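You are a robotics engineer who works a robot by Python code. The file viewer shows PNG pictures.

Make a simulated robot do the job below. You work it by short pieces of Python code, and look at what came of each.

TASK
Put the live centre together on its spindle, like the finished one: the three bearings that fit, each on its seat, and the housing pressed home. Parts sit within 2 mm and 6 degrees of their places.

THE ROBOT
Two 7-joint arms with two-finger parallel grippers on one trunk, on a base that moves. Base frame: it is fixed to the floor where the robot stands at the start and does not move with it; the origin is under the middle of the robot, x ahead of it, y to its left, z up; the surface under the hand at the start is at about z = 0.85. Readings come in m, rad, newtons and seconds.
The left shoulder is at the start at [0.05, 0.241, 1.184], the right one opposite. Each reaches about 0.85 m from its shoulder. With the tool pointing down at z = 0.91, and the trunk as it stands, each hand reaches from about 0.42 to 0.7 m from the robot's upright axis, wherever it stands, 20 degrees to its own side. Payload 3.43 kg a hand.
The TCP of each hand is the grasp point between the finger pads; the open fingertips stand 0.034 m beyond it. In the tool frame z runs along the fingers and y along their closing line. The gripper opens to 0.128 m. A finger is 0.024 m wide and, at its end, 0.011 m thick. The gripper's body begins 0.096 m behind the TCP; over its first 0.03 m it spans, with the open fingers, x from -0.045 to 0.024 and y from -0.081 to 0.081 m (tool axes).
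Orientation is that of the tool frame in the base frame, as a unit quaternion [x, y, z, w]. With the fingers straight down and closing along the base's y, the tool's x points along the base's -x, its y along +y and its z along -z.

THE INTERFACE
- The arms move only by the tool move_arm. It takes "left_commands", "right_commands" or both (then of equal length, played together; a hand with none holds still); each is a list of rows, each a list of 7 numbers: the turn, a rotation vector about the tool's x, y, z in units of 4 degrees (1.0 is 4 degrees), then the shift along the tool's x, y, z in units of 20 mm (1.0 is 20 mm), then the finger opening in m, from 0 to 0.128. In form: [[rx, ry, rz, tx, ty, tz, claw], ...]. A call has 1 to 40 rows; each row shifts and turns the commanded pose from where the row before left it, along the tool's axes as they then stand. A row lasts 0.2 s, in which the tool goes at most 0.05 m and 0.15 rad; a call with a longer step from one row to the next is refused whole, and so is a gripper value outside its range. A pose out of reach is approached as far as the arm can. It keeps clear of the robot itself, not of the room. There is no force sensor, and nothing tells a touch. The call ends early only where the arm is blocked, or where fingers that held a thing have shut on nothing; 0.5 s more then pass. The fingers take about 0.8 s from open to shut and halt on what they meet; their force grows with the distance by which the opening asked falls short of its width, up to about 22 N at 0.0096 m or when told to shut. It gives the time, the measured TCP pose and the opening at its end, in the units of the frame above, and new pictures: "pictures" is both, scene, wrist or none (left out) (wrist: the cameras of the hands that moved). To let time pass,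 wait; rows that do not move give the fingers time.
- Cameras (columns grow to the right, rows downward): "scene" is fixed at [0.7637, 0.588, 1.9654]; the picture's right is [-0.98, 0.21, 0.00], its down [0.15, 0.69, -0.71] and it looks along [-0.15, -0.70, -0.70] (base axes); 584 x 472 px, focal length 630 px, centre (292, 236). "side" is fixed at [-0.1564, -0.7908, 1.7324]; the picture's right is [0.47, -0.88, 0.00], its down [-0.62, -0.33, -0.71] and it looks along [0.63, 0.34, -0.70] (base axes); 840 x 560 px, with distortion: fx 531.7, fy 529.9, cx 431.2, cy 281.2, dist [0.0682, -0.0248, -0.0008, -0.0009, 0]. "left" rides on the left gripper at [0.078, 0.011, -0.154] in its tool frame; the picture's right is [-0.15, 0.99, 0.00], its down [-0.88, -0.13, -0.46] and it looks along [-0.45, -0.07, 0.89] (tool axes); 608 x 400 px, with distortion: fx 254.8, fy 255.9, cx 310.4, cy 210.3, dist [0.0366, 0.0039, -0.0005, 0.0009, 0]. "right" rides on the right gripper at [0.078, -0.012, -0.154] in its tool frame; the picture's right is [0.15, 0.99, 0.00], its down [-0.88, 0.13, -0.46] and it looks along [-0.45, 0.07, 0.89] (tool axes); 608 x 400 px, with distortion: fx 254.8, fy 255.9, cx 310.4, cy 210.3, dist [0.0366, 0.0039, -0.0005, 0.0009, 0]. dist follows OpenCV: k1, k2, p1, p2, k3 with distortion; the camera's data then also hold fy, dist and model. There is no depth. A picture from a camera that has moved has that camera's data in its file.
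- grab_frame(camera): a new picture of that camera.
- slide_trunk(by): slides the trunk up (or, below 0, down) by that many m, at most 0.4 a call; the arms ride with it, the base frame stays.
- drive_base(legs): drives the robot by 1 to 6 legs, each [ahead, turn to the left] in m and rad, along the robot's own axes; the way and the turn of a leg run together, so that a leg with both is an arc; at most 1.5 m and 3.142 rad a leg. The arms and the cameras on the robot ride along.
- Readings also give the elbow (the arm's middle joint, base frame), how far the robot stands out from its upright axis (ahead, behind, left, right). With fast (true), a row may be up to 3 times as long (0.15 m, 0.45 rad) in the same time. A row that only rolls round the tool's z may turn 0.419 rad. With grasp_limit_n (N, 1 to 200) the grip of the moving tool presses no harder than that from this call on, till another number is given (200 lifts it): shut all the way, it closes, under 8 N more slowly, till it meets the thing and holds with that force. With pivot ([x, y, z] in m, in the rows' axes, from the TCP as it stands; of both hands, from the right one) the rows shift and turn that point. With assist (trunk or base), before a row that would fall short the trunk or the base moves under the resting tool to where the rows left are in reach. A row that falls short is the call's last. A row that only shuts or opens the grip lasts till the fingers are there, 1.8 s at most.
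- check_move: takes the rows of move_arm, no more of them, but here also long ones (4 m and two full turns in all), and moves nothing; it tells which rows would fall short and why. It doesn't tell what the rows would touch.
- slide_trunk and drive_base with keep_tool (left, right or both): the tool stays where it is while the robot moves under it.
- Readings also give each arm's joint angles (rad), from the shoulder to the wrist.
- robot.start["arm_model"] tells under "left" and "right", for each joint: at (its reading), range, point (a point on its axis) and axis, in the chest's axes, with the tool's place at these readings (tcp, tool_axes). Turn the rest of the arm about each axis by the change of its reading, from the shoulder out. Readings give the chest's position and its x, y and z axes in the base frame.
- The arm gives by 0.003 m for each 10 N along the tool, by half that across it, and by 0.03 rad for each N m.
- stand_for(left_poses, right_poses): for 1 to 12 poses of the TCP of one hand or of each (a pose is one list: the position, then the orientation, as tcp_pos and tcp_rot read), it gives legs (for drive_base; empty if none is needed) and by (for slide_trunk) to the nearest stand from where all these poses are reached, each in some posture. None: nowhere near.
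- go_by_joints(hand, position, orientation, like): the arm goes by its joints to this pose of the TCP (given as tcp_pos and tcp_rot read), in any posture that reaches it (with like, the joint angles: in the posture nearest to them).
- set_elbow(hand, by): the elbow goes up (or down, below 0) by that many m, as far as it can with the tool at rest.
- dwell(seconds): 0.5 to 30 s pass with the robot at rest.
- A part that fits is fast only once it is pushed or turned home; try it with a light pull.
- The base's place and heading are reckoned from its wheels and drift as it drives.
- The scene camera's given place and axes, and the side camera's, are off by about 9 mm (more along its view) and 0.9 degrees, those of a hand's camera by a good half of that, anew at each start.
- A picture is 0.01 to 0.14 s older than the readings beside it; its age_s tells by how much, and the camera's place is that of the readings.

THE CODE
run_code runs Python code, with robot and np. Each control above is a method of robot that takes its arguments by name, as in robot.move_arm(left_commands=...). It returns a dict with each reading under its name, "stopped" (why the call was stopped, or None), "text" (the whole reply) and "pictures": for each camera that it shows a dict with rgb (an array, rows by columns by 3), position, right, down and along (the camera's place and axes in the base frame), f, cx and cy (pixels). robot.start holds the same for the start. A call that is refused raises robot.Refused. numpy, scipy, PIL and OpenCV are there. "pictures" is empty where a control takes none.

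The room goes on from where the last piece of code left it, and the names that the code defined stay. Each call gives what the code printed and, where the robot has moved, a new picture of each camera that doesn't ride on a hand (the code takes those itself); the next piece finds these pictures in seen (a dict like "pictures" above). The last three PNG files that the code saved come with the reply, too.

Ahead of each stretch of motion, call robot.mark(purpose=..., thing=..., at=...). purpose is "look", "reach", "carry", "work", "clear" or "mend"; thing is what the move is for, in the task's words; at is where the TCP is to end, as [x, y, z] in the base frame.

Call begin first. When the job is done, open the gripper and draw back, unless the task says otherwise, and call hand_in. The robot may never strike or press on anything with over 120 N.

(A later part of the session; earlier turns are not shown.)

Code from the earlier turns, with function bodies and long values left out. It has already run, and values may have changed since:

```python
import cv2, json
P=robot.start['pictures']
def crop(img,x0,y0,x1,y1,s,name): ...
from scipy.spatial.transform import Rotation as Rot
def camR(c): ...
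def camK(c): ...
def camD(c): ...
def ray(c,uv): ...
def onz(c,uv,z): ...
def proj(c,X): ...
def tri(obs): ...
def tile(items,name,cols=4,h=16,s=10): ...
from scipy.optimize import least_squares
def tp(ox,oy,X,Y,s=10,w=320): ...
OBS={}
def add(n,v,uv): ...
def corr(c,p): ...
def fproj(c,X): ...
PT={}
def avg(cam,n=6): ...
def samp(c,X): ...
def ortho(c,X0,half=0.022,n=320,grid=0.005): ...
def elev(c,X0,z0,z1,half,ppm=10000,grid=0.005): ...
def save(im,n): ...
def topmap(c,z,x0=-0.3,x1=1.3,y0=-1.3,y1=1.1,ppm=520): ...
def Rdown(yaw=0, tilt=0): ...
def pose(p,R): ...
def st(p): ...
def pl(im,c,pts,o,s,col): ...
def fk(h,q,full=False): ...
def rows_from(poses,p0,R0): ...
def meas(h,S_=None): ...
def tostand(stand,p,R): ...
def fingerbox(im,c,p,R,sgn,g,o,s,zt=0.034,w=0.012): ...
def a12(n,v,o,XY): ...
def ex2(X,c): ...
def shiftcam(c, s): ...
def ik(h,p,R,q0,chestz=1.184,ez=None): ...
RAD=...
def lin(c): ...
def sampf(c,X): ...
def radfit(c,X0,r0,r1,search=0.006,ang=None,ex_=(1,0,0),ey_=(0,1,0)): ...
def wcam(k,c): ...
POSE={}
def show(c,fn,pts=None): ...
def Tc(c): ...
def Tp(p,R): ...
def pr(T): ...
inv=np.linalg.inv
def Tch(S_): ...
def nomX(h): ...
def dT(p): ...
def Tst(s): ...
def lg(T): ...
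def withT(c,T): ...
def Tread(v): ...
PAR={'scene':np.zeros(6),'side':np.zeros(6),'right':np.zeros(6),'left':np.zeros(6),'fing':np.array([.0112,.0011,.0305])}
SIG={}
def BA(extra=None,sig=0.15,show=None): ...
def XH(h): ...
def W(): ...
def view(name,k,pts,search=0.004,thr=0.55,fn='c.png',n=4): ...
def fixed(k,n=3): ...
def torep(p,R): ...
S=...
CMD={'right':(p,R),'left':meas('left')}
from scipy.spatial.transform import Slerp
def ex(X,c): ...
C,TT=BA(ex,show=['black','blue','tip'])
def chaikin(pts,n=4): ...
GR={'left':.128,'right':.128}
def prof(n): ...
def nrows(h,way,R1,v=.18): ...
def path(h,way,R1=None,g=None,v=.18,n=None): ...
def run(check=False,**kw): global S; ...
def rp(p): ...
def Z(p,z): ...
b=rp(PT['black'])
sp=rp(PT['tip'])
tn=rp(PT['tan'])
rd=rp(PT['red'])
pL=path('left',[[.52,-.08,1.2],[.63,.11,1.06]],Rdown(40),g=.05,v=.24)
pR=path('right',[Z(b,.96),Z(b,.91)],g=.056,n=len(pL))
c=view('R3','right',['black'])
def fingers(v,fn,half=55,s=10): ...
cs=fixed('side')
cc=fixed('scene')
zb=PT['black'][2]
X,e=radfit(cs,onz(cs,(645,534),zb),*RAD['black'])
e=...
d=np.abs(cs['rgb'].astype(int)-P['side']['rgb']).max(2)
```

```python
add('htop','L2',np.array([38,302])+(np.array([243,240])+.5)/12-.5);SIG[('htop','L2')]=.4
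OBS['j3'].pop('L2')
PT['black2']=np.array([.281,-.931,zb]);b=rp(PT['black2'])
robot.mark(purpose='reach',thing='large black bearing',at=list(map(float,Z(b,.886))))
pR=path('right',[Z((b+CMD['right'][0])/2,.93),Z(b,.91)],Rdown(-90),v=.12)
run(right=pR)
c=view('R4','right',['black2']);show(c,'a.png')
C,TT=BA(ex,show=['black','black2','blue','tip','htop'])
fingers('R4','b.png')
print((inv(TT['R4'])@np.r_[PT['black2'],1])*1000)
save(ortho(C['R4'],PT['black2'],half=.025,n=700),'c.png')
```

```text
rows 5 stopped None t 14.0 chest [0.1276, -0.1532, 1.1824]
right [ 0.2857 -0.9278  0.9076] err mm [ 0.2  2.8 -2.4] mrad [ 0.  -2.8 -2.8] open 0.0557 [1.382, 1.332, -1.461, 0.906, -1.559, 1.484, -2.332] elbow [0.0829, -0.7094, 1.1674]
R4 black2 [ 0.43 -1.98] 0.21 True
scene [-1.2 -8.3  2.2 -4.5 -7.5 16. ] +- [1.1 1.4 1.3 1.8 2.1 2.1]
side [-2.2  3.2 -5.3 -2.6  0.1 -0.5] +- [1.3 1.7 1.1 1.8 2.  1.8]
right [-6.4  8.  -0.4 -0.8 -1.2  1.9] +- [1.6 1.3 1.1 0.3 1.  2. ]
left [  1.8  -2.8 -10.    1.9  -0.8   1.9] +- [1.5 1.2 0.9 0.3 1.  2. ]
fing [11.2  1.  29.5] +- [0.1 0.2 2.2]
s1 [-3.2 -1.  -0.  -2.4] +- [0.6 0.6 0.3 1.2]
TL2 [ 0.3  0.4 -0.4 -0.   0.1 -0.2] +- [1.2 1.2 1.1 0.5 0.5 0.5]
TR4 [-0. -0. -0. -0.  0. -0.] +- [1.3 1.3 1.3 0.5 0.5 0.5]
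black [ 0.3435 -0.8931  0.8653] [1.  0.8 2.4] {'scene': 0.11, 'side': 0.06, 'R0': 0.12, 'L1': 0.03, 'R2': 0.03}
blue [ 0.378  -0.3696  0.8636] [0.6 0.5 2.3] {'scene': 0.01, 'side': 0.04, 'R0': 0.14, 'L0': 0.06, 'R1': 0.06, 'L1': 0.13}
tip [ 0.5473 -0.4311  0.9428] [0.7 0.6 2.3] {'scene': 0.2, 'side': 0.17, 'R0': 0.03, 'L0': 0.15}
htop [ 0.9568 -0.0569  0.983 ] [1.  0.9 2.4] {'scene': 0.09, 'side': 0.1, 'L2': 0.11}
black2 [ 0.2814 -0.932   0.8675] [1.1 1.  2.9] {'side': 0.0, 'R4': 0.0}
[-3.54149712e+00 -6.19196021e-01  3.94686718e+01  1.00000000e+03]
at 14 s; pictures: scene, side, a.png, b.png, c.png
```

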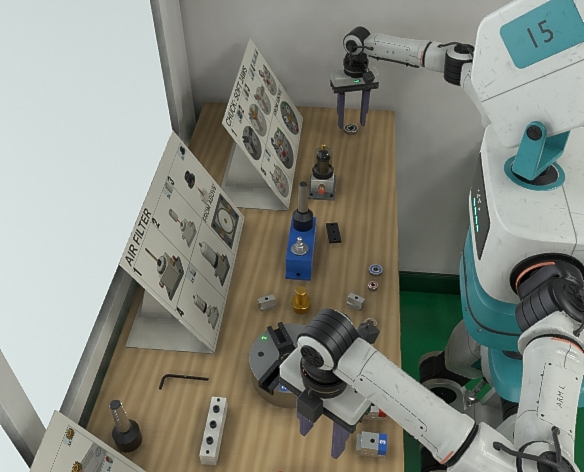

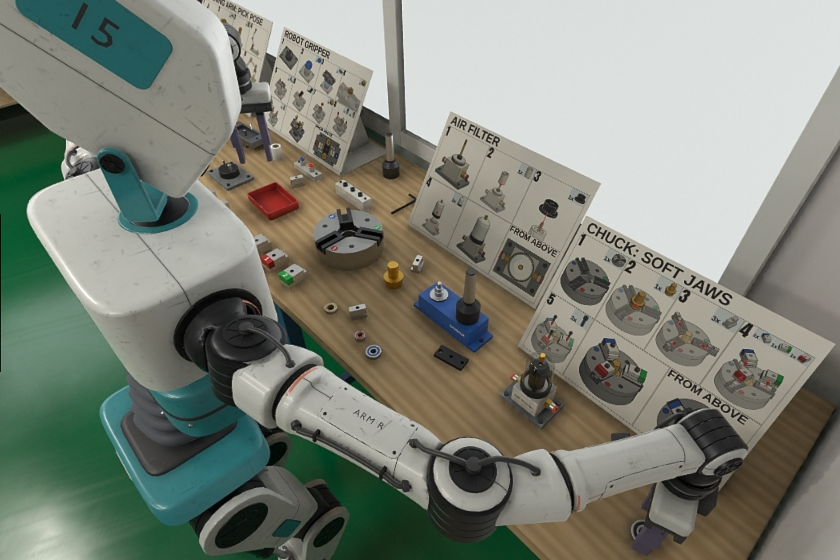

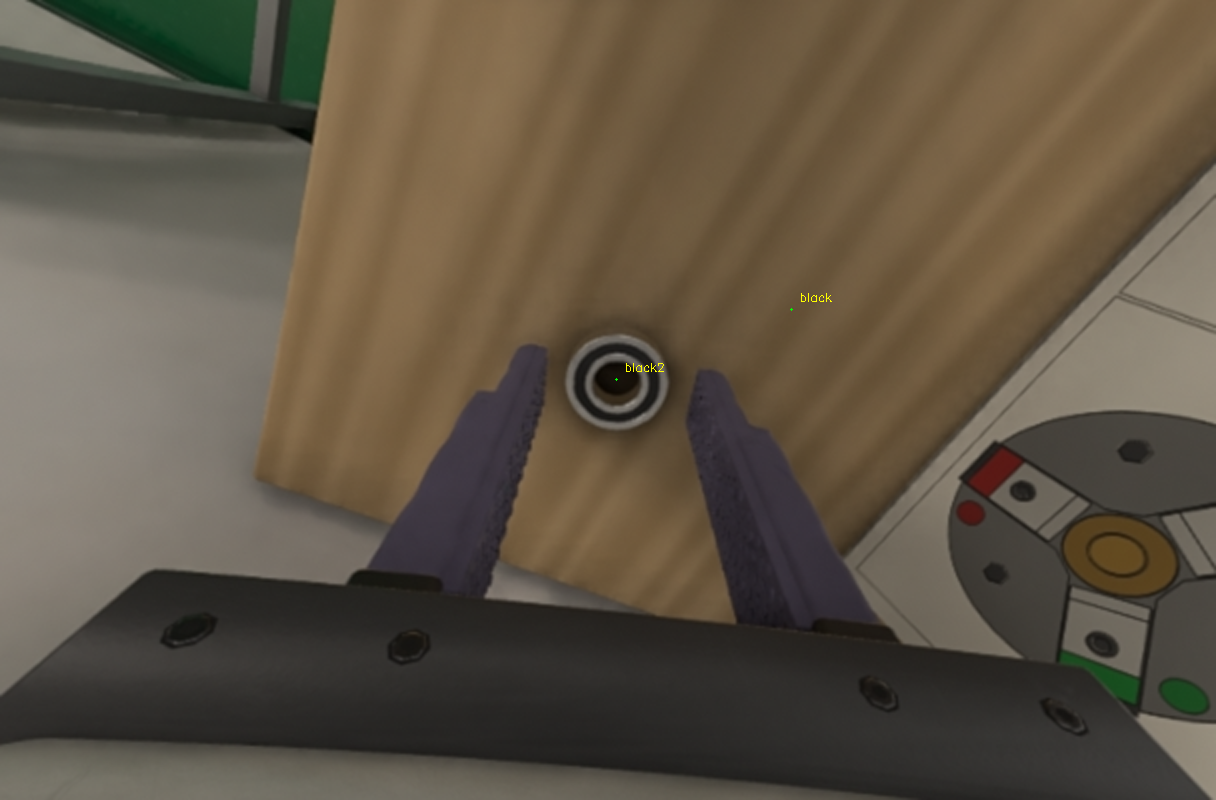

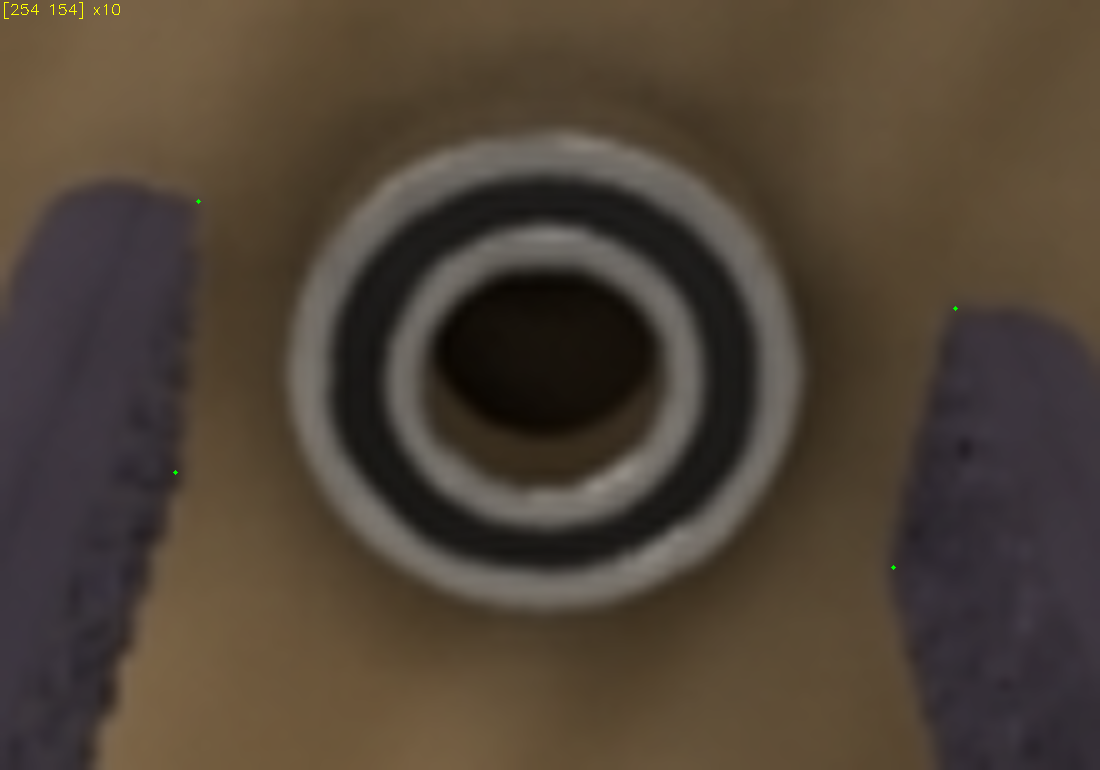

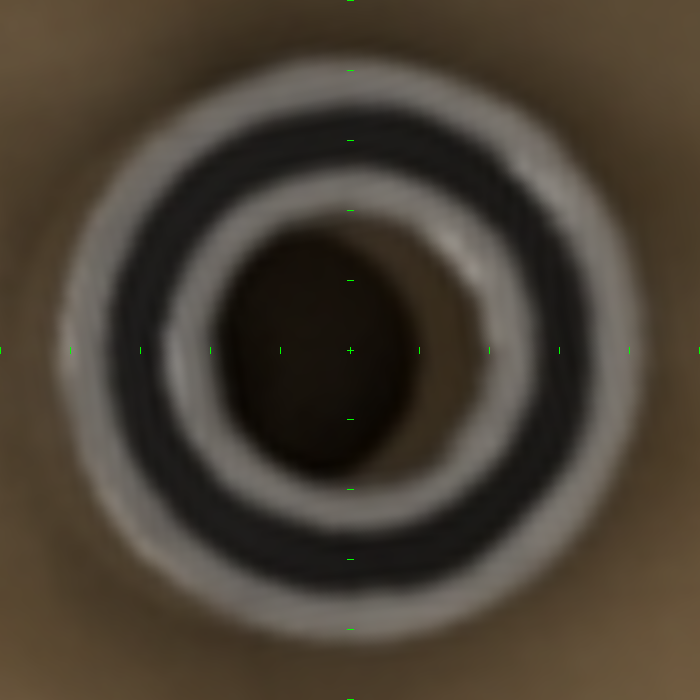

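```python
ex0=ex
def ex(X,c): return ex0(X,c)+[(X['black'][2]-X['black2'][2])/.0001]
p0=CMD['right'][0];tg=p0+[-.0005,-.004,-.021]
pR=path('right',[p0+[-.0005,-.004,-.008],tg],v=.05)
run(right=pR)
c=view('R5','right',['black2'])
C,TT=BA(ex,show=['black','black2'])
fingers('R5','b.png')
print((inv(TT['R5'])@np.r_[PT['black2'],1])*1000, TT['R5'][:3,3]-TT['R4'][:3,3])
```

```text
rows 3 stopped None t 15.0 chest [0.1276, -0.1532, 1.1824]
right [ 0.2875 -0.9334  0.8874] err mm [ 2.5  1.2 -1.6] mrad [ 0.  -2.8 -2.8] open 0.0557 [1.335, 1.306, -1.468, 0.85, -1.534, 1.435, -2.363] elbow [0.0909, -0.7074, 1.1639]
R5 black2 [ 1.41 -0.42] 0.24 True
scene [-1.  -8.4  2.4 -4.4 -7.2 15.5] +- [1.  1.4 1.3 1.8 2.  2.1]
side [-2.3  3.6 -5.5 -2.9  0.  -1. ] +- [1.3 1.6 1.1 1.8 2.  1.8]
right [-6.7  7.7 -0.5 -0.8 -1.3  1.8] +- [1.6 1.3 1.1 0.3 1.  2. ]
left [  1.6  -3.  -10.    2.   -0.8   1.9] +- [1.5 1.2 0.9 0.3 1.  2. ]
fing [11.2  1.  29.6] +- [0.1 0.2 2.2]
s1 [-3.  -1.  -0.  -2.4] +- [0.6 0.6 0.3 1.2]
TR4 [-0.2  0.  -0.   0.   0.8 -0. ] +- [1.3 1.3 1.3 0.4 0.4 0.5]
TR5 [ 0.1  0.  -0.   0.4 -0.6  0.2] +- [1.3 1.3 1.3 0.4 0.4 0.5]
black [ 0.3436 -0.8935  0.8653] [0.9 0.8 2.4] {'scene': 0.11, 'side': 0.08, 'R0': 0.11, 'L1': 0.03, 'R2': 0.05}
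black2 [ 0.2825 -0.9329  0.8653] [1.  0.8 2.4] {'side': 0.04, 'R4': 0.04, 'R5': 0.04}
[5.27022838e-01 6.12716384e-01 2.17226521e+01 1.00000000e+03] [-0.00102416 -0.00492897 -0.01994578]
at 15 s; pictures: scene, side, c.png, b.png
```

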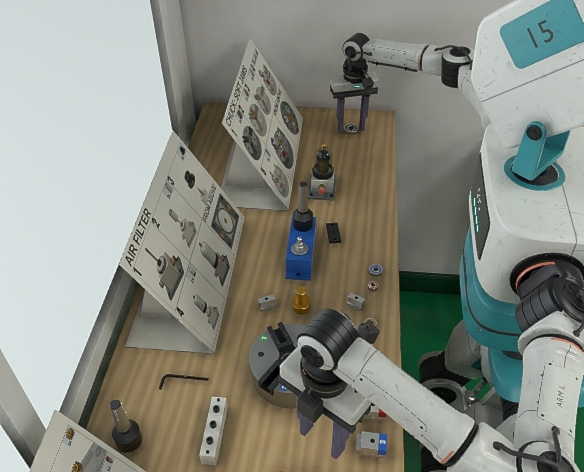

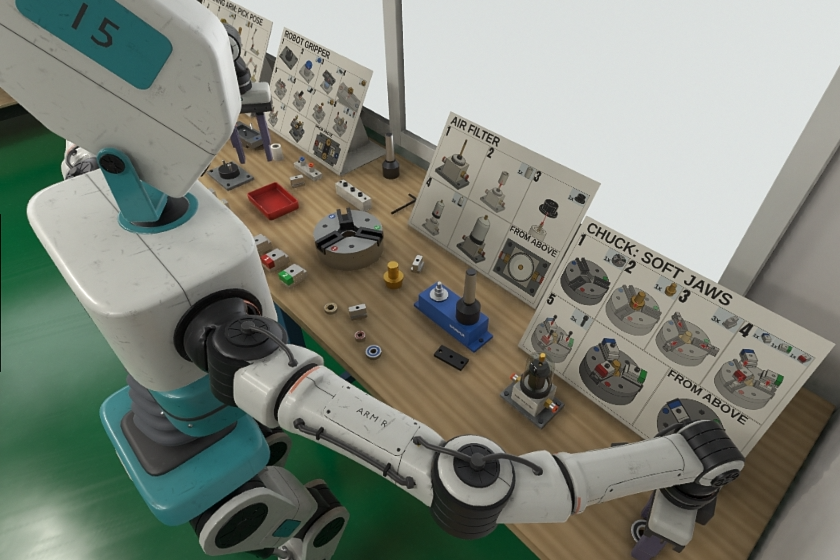

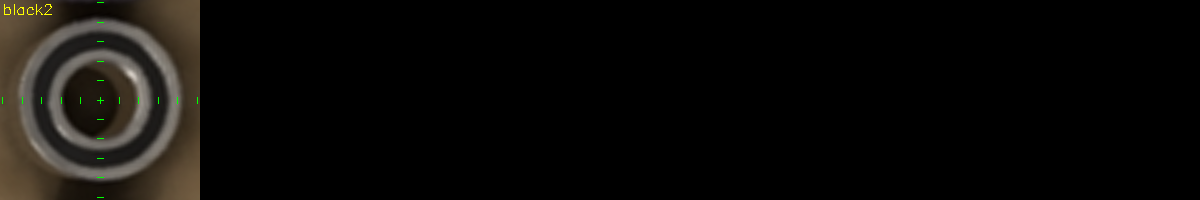

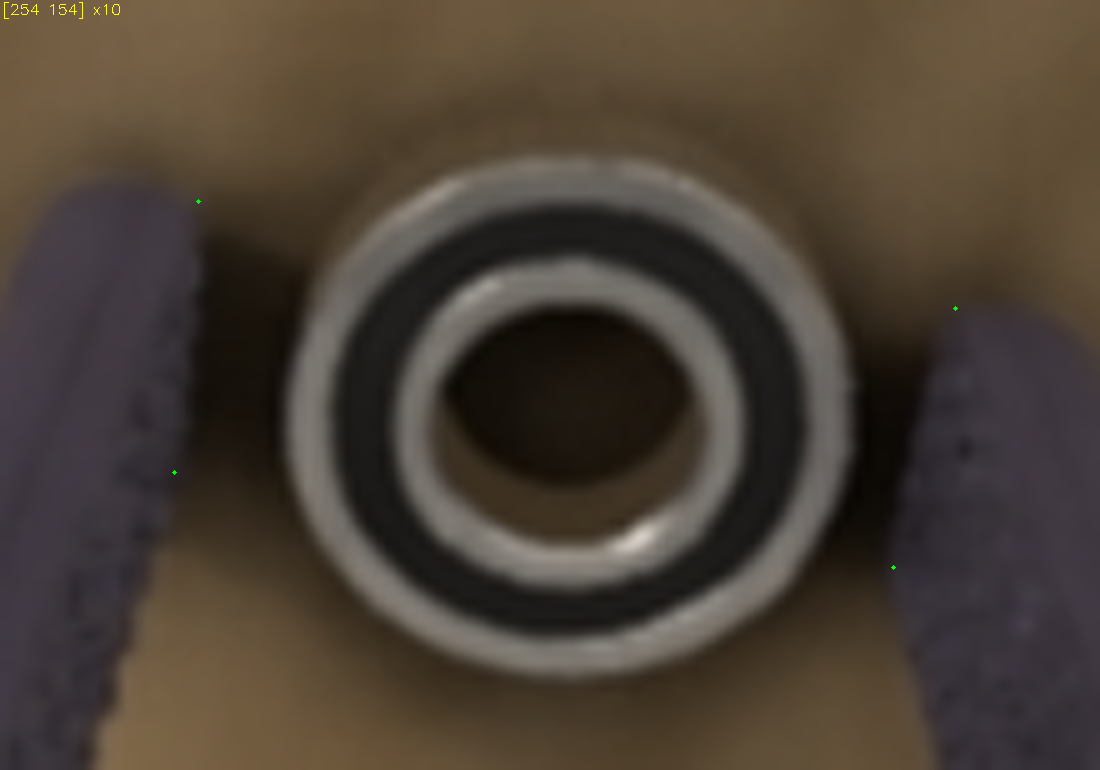

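```python
run(right=[(*CMD['right'],0.0)])
assert .037<S['right_opening']<.044
sp=rp(PT['tip']);p0=CMD['right'][0]
pR=path('right',[Z(p0,.99),[.32,-.68,1.07],[.41,-.45,1.06],Z(sp+[-.045,-.003,0],1.04)],Rdown(-95),v=.22)
run(check=True,right=pR)
robot.mark(purpose='carry',thing='large black bearing',at=list(map(float,Z(sp,.942))))
run(right=pR)
c=view('R6','right',[]);show(c,'a.png')
fingers('R6','b.png',half=75,s=8)
save(elev(c,PT['tip'],0.84,0.98,0.025,ppm=7000),'c.png')
```

```text
rows 1 stopped None t 16.2 chest [0.1276, -0.1532, 1.1824]
right [ 0.2876 -0.9333  0.8875] err mm [ 2.6  1.3 -1.5] mrad [-1.4 -1.4 -2.8] open 0.0404 [1.335, 1.306, -1.468, 0.85, -1.534, 1.436, -2.363] elbow [0.0909, -0.7074, 1.1639]
22 every row is in reach
rows 22 stopped None t 21.3 chest [0.1277, -0.1532, 1.1819]
right [ 0.5049 -0.4322  1.0412] err mm [-0.6  1.   1.2] mrad [ 0.1  2.8 -1.8] open 0.0404 [1.693, 0.607, -1.433, 1.744, -1.433, 1.761, -0.658] elbow [0.291, -0.6338, 1.2174]
at 21 s; pictures: scene, side, a.png, b.png, c.png
```

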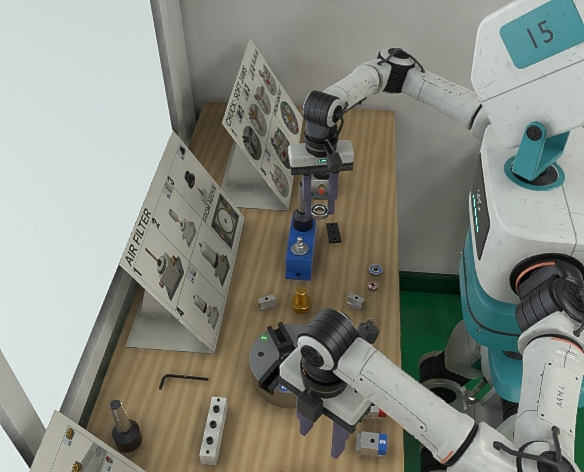

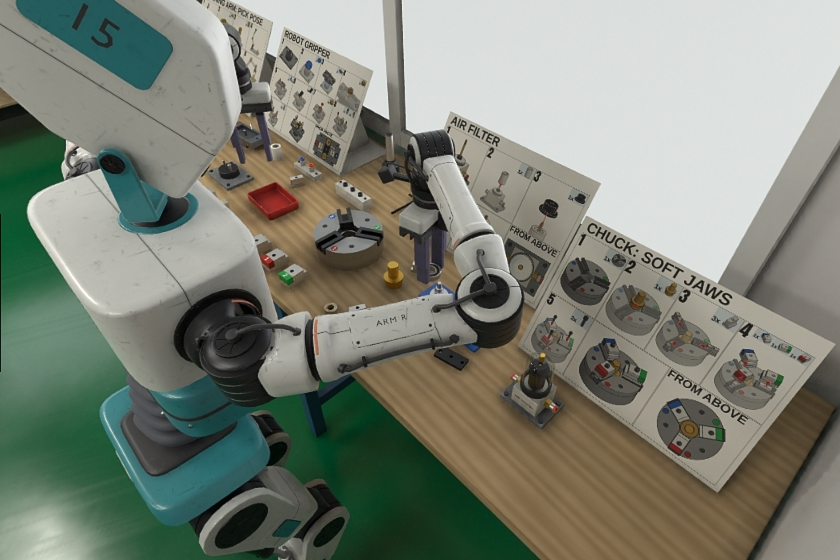

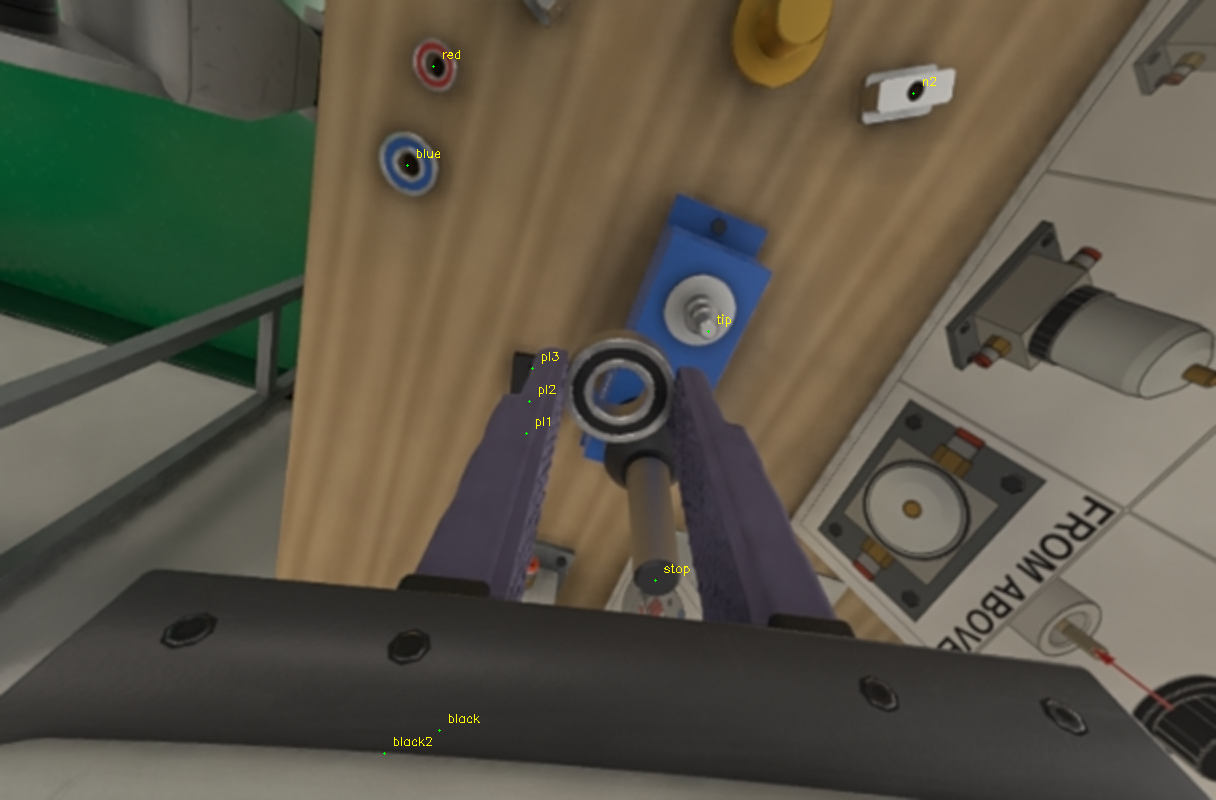

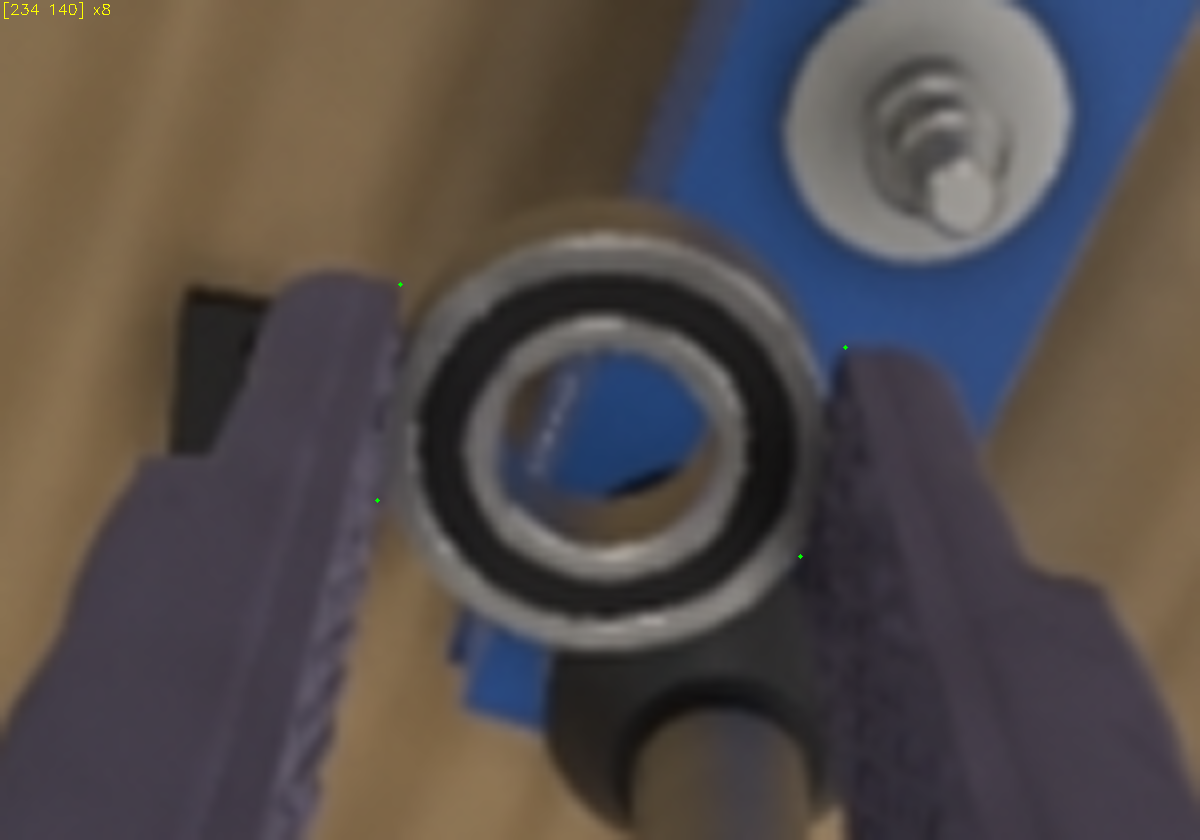

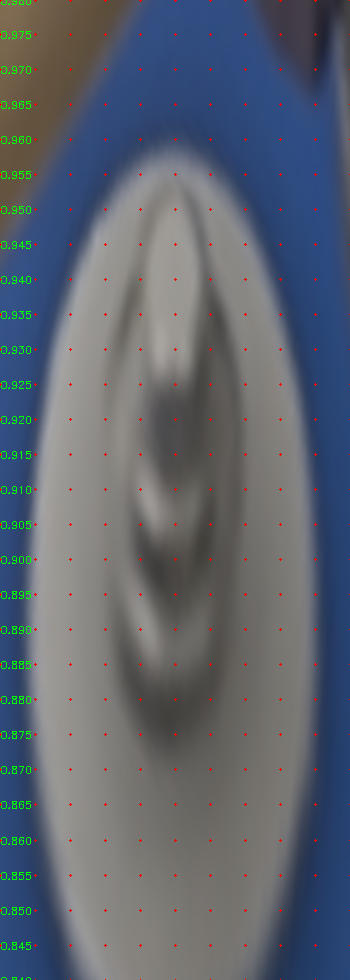

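```python
def edgefit(c,X0,r,dr=.002,ang=None,w=(1,1,1),sign=0,fixr=False,ex_=(1,0,0),ey_=(0,1,0),it=3):
    a=np.linspace(0,2*np.pi,90,endpoint=False) if ang is None else np.radians(ang)
    ex_=np.array(ex_,float);ey_=np.array(ey_,float);X=np.array(X0,float);U=np.cos(a)[:,None]*ex_+np.sin(a)[:,None]*ey_
    for _ in range(it):
        rr=r+np.linspace(-dr,dr,81);I=sampf(c,X+rr[None,:,None]*U[:,None,:])@np.array(w,float)
        G=np.gradient(I,axis=1);G=np.abs(G) if sign==0 else G*sign
        k=G.argmax(1);ok=(k>0)&(k<80);e=rr[k]-r
        A=np.c_[np.cos(a),np.sin(a),np.ones(len(a))*(0 if fixr else 1)]
        s=least_squares(lambda p:np.r_[(A@p-e*1000)[ok],p[2]*1e-3],np.zeros(3),loss='cauchy',f_scale=.15)
        X=X+(s.x[0]*ex_+s.x[1]*ey_)/1000;r=r+(0 if fixr else s.x[2]/1000);dr=max(dr*.7,.001)
    return X,r,float(np.median(np.abs(s.fun)))
c=view('R6','right',['blue','red'])
X,r,e=edgefit(c,PT['flange'],.0195,.003,w=(1,.5,0),sign=-1);print('flange',X,r,e);add('flange','R6',fproj(c,X)[0]);RF=r
X,r,e=edgefit(C['L1'],PT['flange'],.0195,.003,w=(1,.5,0),sign=-1);print('flange L1',X,r,e);add('flange','L1',fproj(C['L1'],X)[0])
X0=onz(c,np.array([234,140])+(np.array([962,198])+.5)/8-.5,PT['tip'][2])
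X,r,e=edgefit(c,X0,.004,.0015,sign=-1);print('tip',X0,X,r,e);add('tip','R6',fproj(c,X)[0])
C,TT=BA(ex,show=['tip','flange','blue','red','stop'])
c=C['R6']
def held(v,z,rad,search=.003):
    T=TT[v];X,e=radfit(C[v],(T@[0,0,z,1])[:3],*rad,search=search,ex_=T[:3,0],ey_=T[:3,1]);return (inv(T)@np.r_[X,1])[:3],X,e
hb,X,e=held('R6',.0217,(.0115,.019));print('held',hb*1000,e)
for v,XX in(('R4',PT['black2']),('R5',PT['black2']),('R6',X)):
    T=TT[v];print(v,[np.round(edgefit(C[v],XX,r0,.0012,sign=s,ex_=T[:3,0],ey_=T[:3,1])[1]*1000,2) for r0,s in((.013,-1),(.0175,1))])
save(np.hstack([ortho(c,PT['blue'],half=.018,n=450),ortho(c,PT['red'],half=.018,n=450),ortho(c,PT['tip'],half=.018,n=450)]),'a.png')
def circ(X,r,n=60): return np.array([X+[r*np.cos(a),r*np.sin(a),0] for a in np.linspace(0,2*np.pi,n)])
def over(c,X,items,half=24,s=14):
    o=np.round(fproj(c,X)[0]-half).astype(int)
    im=cv2.resize(c['rgb'][o[1]:o[1]+2*half,o[0]:o[0]+2*half],None,fx=s,fy=s,interpolation=cv2.INTER_CUBIC);im2=im.copy()
    for Y,r,col in items: pl(im2,c,circ(np.array(Y),r),o,s,col)
    return np.hstack([im,im2])
F=PT['flange'];G=(0,255,0);Yl=(255,255,0);Rd=(255,0,0)
its=[(F,RF,G),(F,.0095,Yl),(F+[0,0,.012],.0095,Yl),(F+[0,0,.012],.007,Rd),(F+[0,0,.021],.007,Rd),(F+[0,0,.021],.0045,G),(PT['tip'],.0045,G)]
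save(over(c,F+[0,0,.01],its),'b.png')
save(np.vstack([over(C[v],F+[0,0,.015],its,half=14,s=20) for v in('side','L0')]),'c.png')
```

```text
R6 blue [0.64 0.8 ] 0.33 True
R6 red [0.91 0.72] 0.42 True
flange [ 0.547596   -0.43060341  0.90813028] 0.01988210028287471 0.0775097873585151
flange L1 [ 0.54742445 -0.4317054   0.90813028] 0.019998887515441696 0.11137552071434655
tip [ 0.54712619 -0.43022876  0.94274545] [ 0.54730719 -0.43042327  0.94274545] 0.003771752710998557 0.08345336067712565
scene [-1.  -9.   2.7 -3.8 -7.3 15.2] +- [1.  1.3 1.3 1.7 2.  2. ]
side [-2.2  3.8 -5.8 -2.9  0.1 -1.3] +- [1.3 1.6 1.1 1.8 2.  1.8]
right [-6.9  7.4 -0.9 -0.7 -1.3  1.8] +- [1.5 1.2 1.  0.3 1.  2. ]
left [  1.3  -3.1 -10.1   2.   -0.9   2. ] +- [1.5 1.2 0.9 0.3 1.  2. ]
fing [11.2  1.  29.5] +- [0.1 0.2 2.2]
s1 [-2.9 -1.1  0.1 -2.2] +- [0.6 0.6 0.3 1.1]
TR5 [ 0.1  0.  -0.   0.4 -0.6  0.2] +- [1.3 1.3 1.3 0.4 0.4 0.5]
TR6 [ 0.4 -0.2 -0.6 -0.5 -0.  -0.5] +- [1.2 1.2 1.1 0.4 0.4 0.5]
blue [ 0.3782 -0.3698  0.8633] [0.6 0.5 2.3] {'scene': 0.03, 'side': 0.05, 'R0': 0.13, 'L0': 0.06, 'R1': 0.05, 'L1': 0.13, 'R6': 0.03}
red [ 0.3992 -0.3231  0.8655] [0.6 0.5 2.3] {'scene': 0.02, 'side': 0.18, 'R0': 0.11, 'L0': 0.19, 'R1': 0.05, 'L1': 0.06, 'R6': 0.1}
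tip [ 0.5475 -0.4313  0.9427] [0.6 0.6 2.3] {'scene': 0.27, 'side': 0.1, 'R0': 0.07, 'L0': 0.11, 'R6': 0.08}
flange [ 0.5476 -0.4314  0.908 ] [0.6 0.6 2.3] {'scene': 0.07, 'side': 0.09, 'R0': 0.09, 'R6': 0.02, 'L1': 0.15}
stop [ 0.5222 -0.5113  1.0335] [0.6 0.6 2.3] {'L0': 0.06, 'scene': 0.11, 'side': 0.19, 'R0': 0.14}
held [ 0.67544979 -0.08724844 21.7       ] 0.34661118102442684
R4 [np.float64(13.27), np.float64(17.73)]
R5 [np.float64(13.27), np.float64(17.85)]
R6 [np.float64(13.29), np.float64(17.7)]
at 21 s; pictures: a.png, b.png, c.png
```

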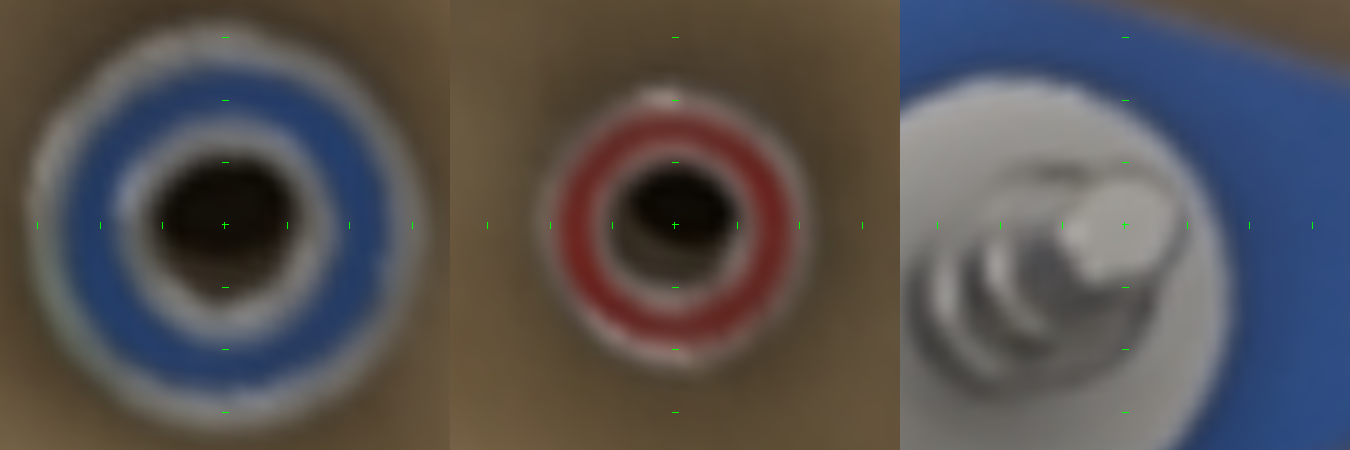

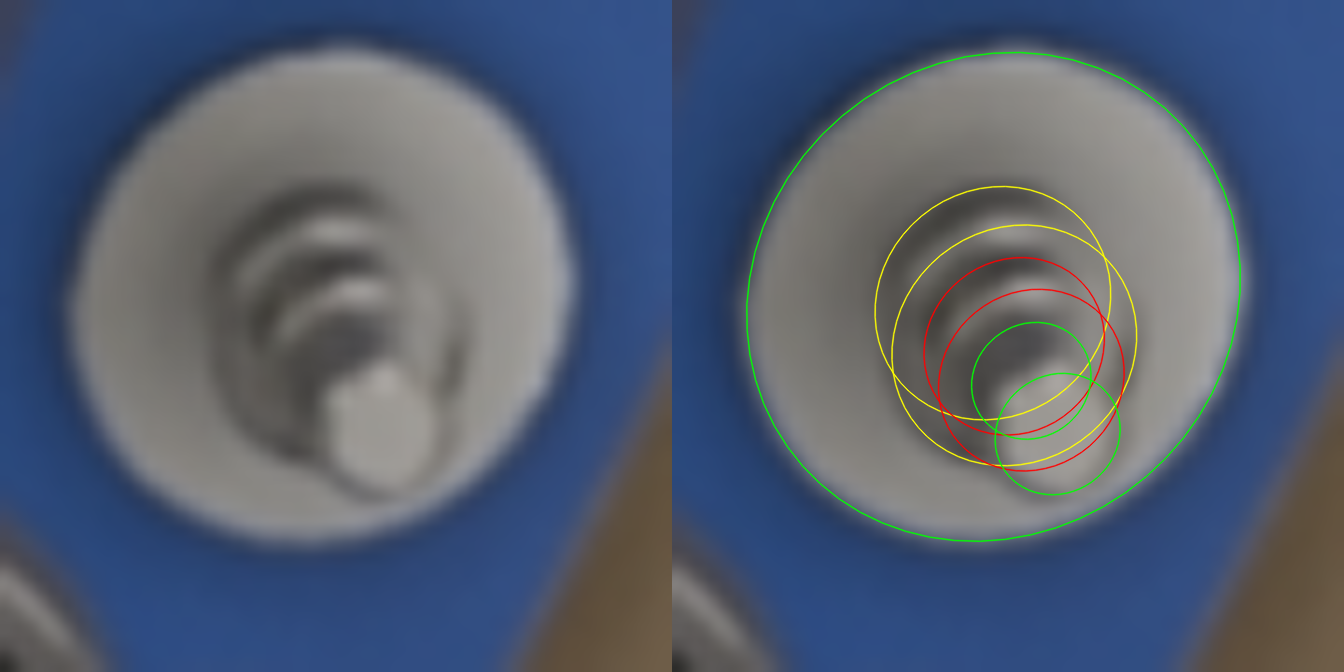

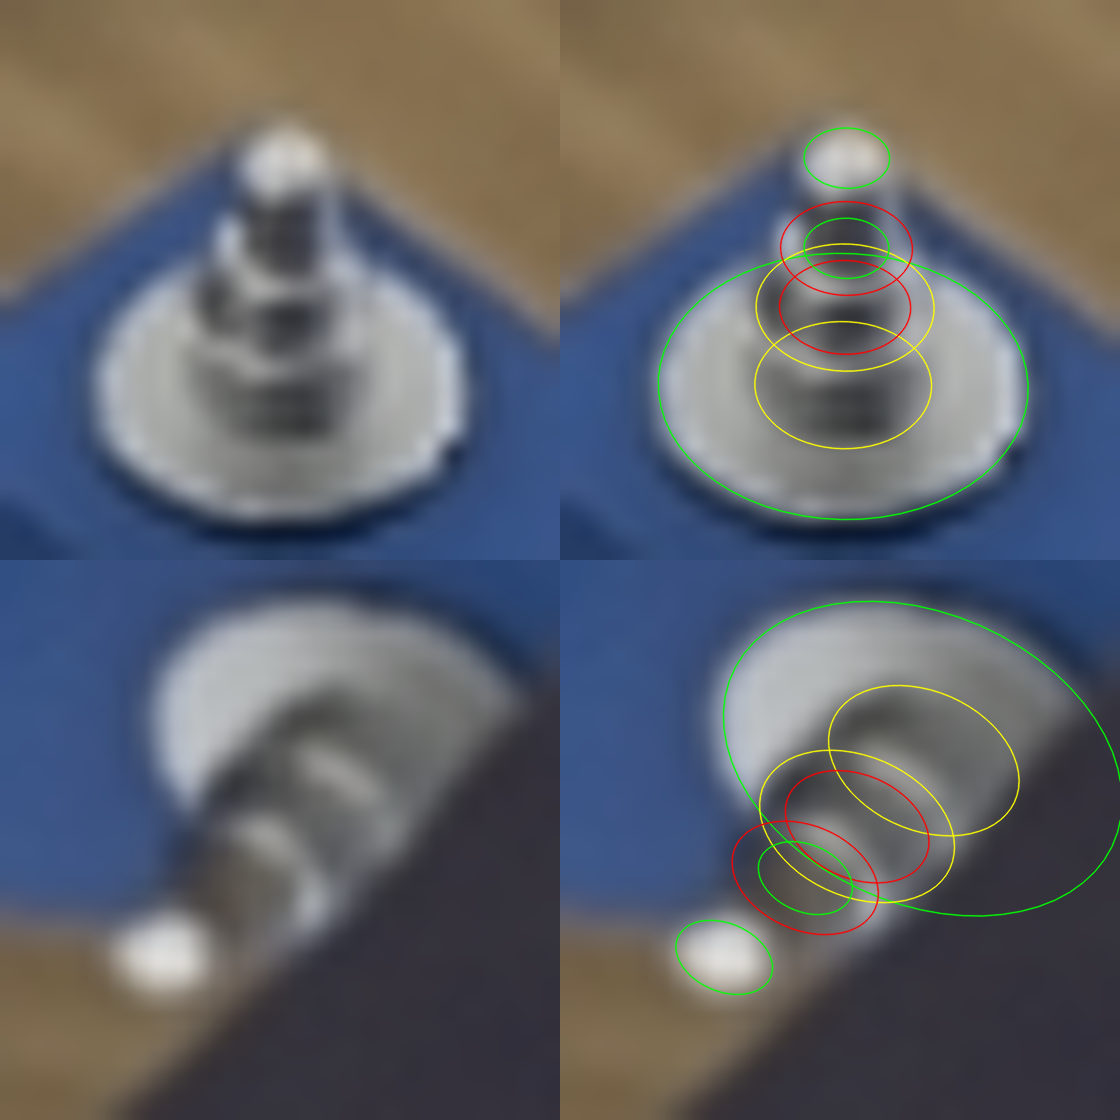

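```python
AX=(PT['tip']+PT['flange'])/2
def cmderr(v,h): 
    T=inv(W())@TT[v];return np.round((T[:3,3]-CMD[h][0])*1000,2),np.round((Rot.from_matrix(T[:3,:3])*CMD[h][1].inv()).as_rotvec()*1000,1)
print(cmderr('R6','right'))
Rp=CMD['right'][1]
tg=Z(rp(AX)-Rp.apply([hb[0],hb[1],0])-[0,.0006,0],.966)
run(right=path('right',[Z(tg,1.03),Z(tg,.99),tg],v=.09))
c=view('R7','right',[]);show(c,'a.png')
fingers('R7','b.png')
print(cmderr('R7','right'),held('R7',.0217,(.0115,.019)),(inv(TT['R7'])@np.r_[PT['tip'],1])*1000)
```

```text
(array([-0.14, -0.04,  1.46]), array([-1.3,  1.9, -0.8]))
rows 8 stopped None t 23.2 chest [0.1277, -0.1532, 1.1819]
right [ 0.5516 -0.4306  0.965 ] err mm [ 1.1  0.9 -1. ] mrad [-2.7  2.9 -1.8] open 0.0404 [1.569, 0.511, -1.51, 1.581, -1.573, 1.634, -0.747] elbow [0.316, -0.617, 1.1842]
(array([-0.09,  1.06, -1.5 ]), array([-2.6,  2.7, -1.5])) (array([ 0.00062923, -0.00012242,  0.0217    ]), array([ 0.54739518, -0.43096574,  0.942845  ]), np.float64(0.38393978930333994)) [3.49483946e-01 1.69329530e-02 2.18943639e+01 1.00000000e+03]
at 23 s; pictures: scene, side, a.png, b.png
```

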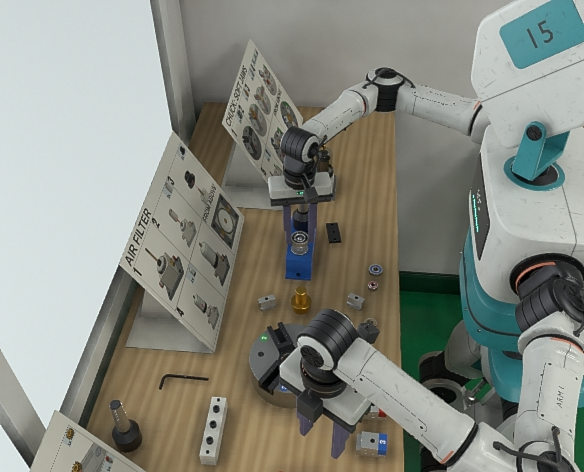

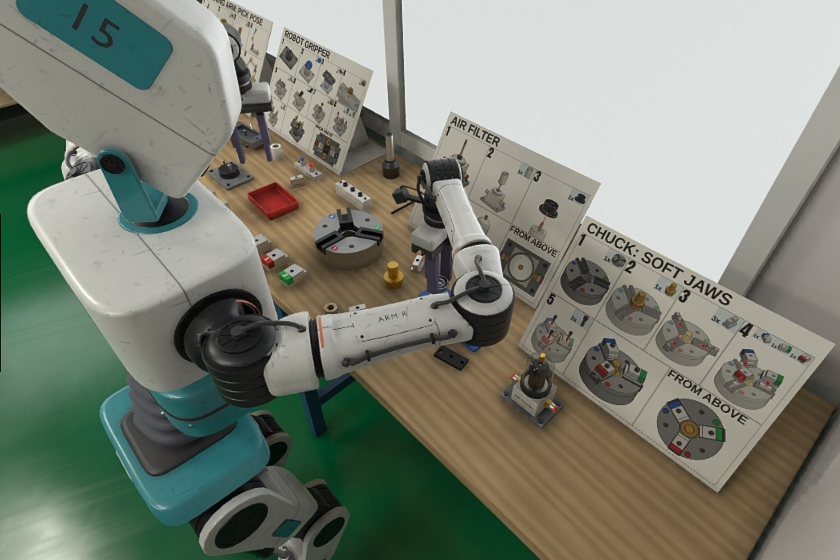

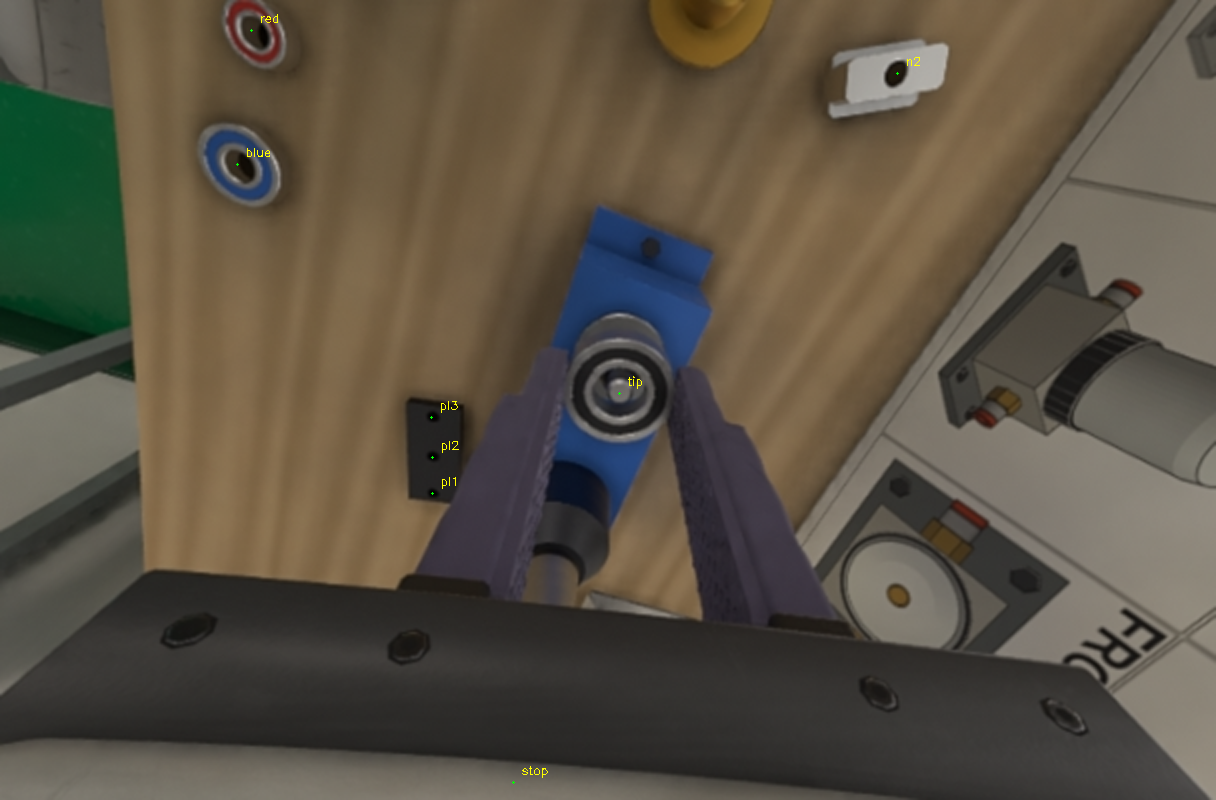

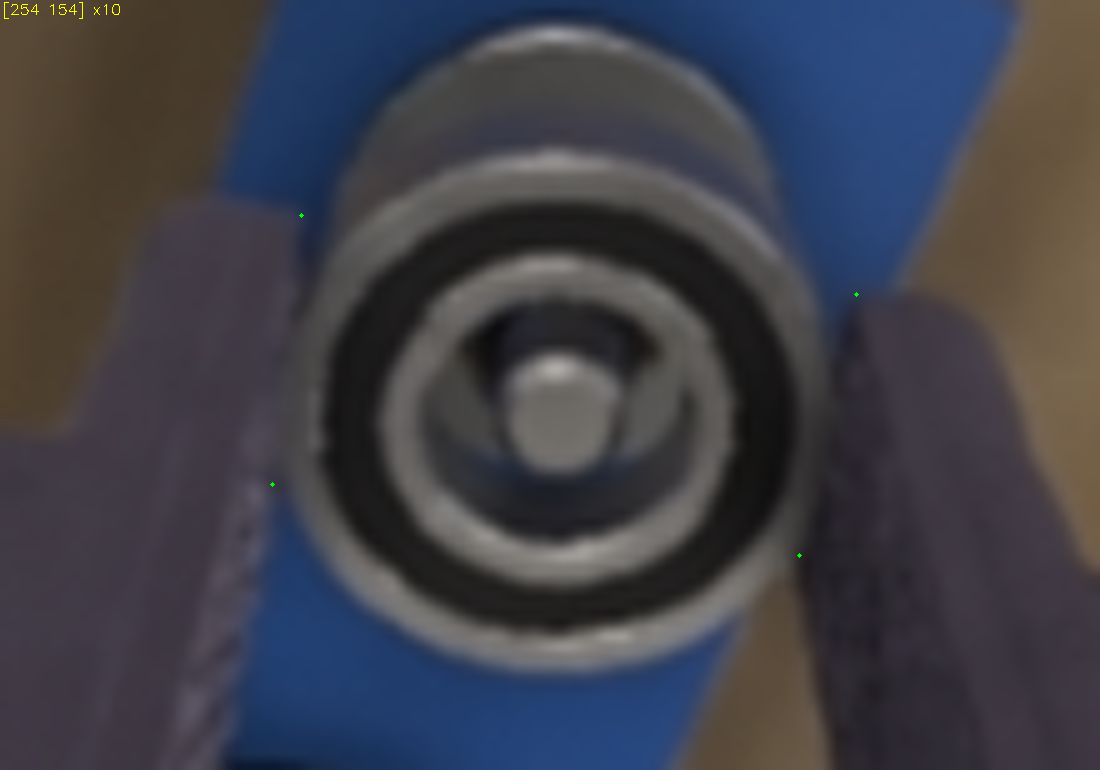

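```python
c=view('R7','right',['blue','pl1','pl2','pl3'],search=.002)
X,r,e=edgefit(c,PT['tip'],.004,.0012,sign=-1);print('tip',X-PT['tip'],r,e);add('tip','R7',fproj(c,X)[0]);SIG[('tip','R7')]=.4
for v in('R6','R7'):
    X,r,e=edgefit(C[v],PT['n2'],.0033,.0018,sign=1);print('n2',X-PT['n2'],r,e);add('n2',v,fproj(C[v],X)[0])
C,TT=BA(ex,show=['tip','flange'])
AX=(PT['tip']+PT['flange'])/2
hb,X,e=held('R7',.0217,(.0115,.019));d=AX-(TT['R7']@np.r_[hb+[0,0,.012],1])[:3];print('offset',d*1000,cmderr('R7','right'))
assert np.hypot(*d[:2])<.001
p0=CMD['right'][0];dz=(PT['flange'][2]+.0337)-TT['R7'][2,3];print(dz)
tg=p0+[d[0],d[1],dz-.003]
robot.mark(purpose='work',thing='large black bearing, pressed onto its seat',at=list(map(float,tg)))
run(right=path('right',[p0+[d[0],d[1],-.006],tg],v=.028))
c=view('R8','right',['blue','pl1','pl2','pl3'],search=.003);show(c,'a.png')
X,r,e=edgefit(c,PT['n2'],.0033,.0018,sign=1);print('n2',X-PT['n2'],r,e);add('n2','R8',fproj(c,X)[0])
fingers('R8','b.png')
print(cmderr('R8','right'),held('R8',.0217,(.0115,.019)),(inv(TT['R8'])@np.r_[PT['tip'],1])*1000)
```

```text
R7 blue [ 1.03 -0.25] 0.41 True
R7 pl1 [0.35 0.85] 0.37 True
R7 pl2 [0.52 0.96] 0.26 True
R7 pl3 [0.59 0.83] 0.35 True
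tip [-3.86160152e-05  1.44654144e-04  0.00000000e+00] 0.003750954910077102 0.05071645173739249
n2 [9.80454729e-05 6.73189903e-04 0.00000000e+00] 0.003990586547929518 0.09726777436473986
n2 [-0.00073017 -0.00013018  0.        ] 0.004046922779018023 0.07550362913353323
scene [-1.  -9.   2.9 -3.9 -7.3 15. ] +- [1.  1.3 1.2 1.7 2.  2. ]
side [-1.9  3.6 -5.7 -2.7  0.5 -1.4] +- [1.2 1.6 1.  1.7 1.9 1.8]
right [-7.5  6.7 -1.  -0.5 -1.3  1.6] +- [1.2 1.1 0.9 0.3 1.  2. ]
left [  1.2  -2.9 -10.    2.   -0.9   1.9] +- [1.4 1.2 0.9 0.3 1.  2. ]
fing [11.2  1.  29.5] +- [0.1 0.2 2.2]
s1 [-2.9 -1.1  0.1 -2.4] +- [0.6 0.6 0.3 1.1]
TR6 [ 0.9 -0.6  0.1 -0.6  0.1 -0.1] +- [1.2 1.2 0.9 0.3 0.3 0.4]
TR7 [ 0.3  0.1 -0.2  0.1  0.1 -1.1] +- [1.2 1.1 0.8 0.3 0.3 0.4]
tip [ 0.5476 -0.4314  0.9426] [0.6 0.6 2.3] {'scene': 0.26, 'side': 0.14, 'R0': 0.05, 'L0': 0.08, 'R6': 0.11, 'R7': 0.3}
flange [ 0.5477 -0.4315  0.908 ] [0.6 0.6 2.3] {'scene': 0.11, 'side': 0.1, 'R0': 0.12, 'R6': 0.06, 'L1': 0.1}
offset [ 0.0194421  -0.56836121 -6.75202388] (array([ 0.06,  1.2 , -0.36]), array([-2.5,  3. , -1.4]))
-0.024034411210716367
rows 7 stopped None t 24.8 chest [0.127, -0.1529, 1.182]
right [ 0.551  -0.4325  0.9413] err mm [ 0.4 -0.5  2.3] mrad [ 0.1  2.8 -1.8] open 0.0399 [1.527, 0.515, -1.529, 1.578, -1.607, 1.593, -0.754] elbow [0.3166, -0.6174, 1.1702]
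R8 blue [ 0.18 -0.44] 0.41 True
R8 pl1 [-0.23 -0.01] 0.46 True
R8 pl2 [ 0.06 -0.25] 0.24 True
R8 pl3 [-0.02 -0.21] 0.35 True
n2 [-0.00037283 -0.00067379  0.        ] 0.004125334014403473 0.0726003241129759
(array([ 0.23, -0.25,  2.3 ]), array([-0.8,  2.1, -2. ])) (array([ 7.35174179e-04, -5.58204651e-05,  2.17000000e-02]), array([ 0.54789187, -0.43271465,  0.91968836]), np.float64(0.46832303772962103)) [ 2.00543942e+00 -5.13955671e-01 -1.20276572e+00  1.00000000e+03]
at 25 s; pictures: scene, side, c.png, a.png, b.png
```

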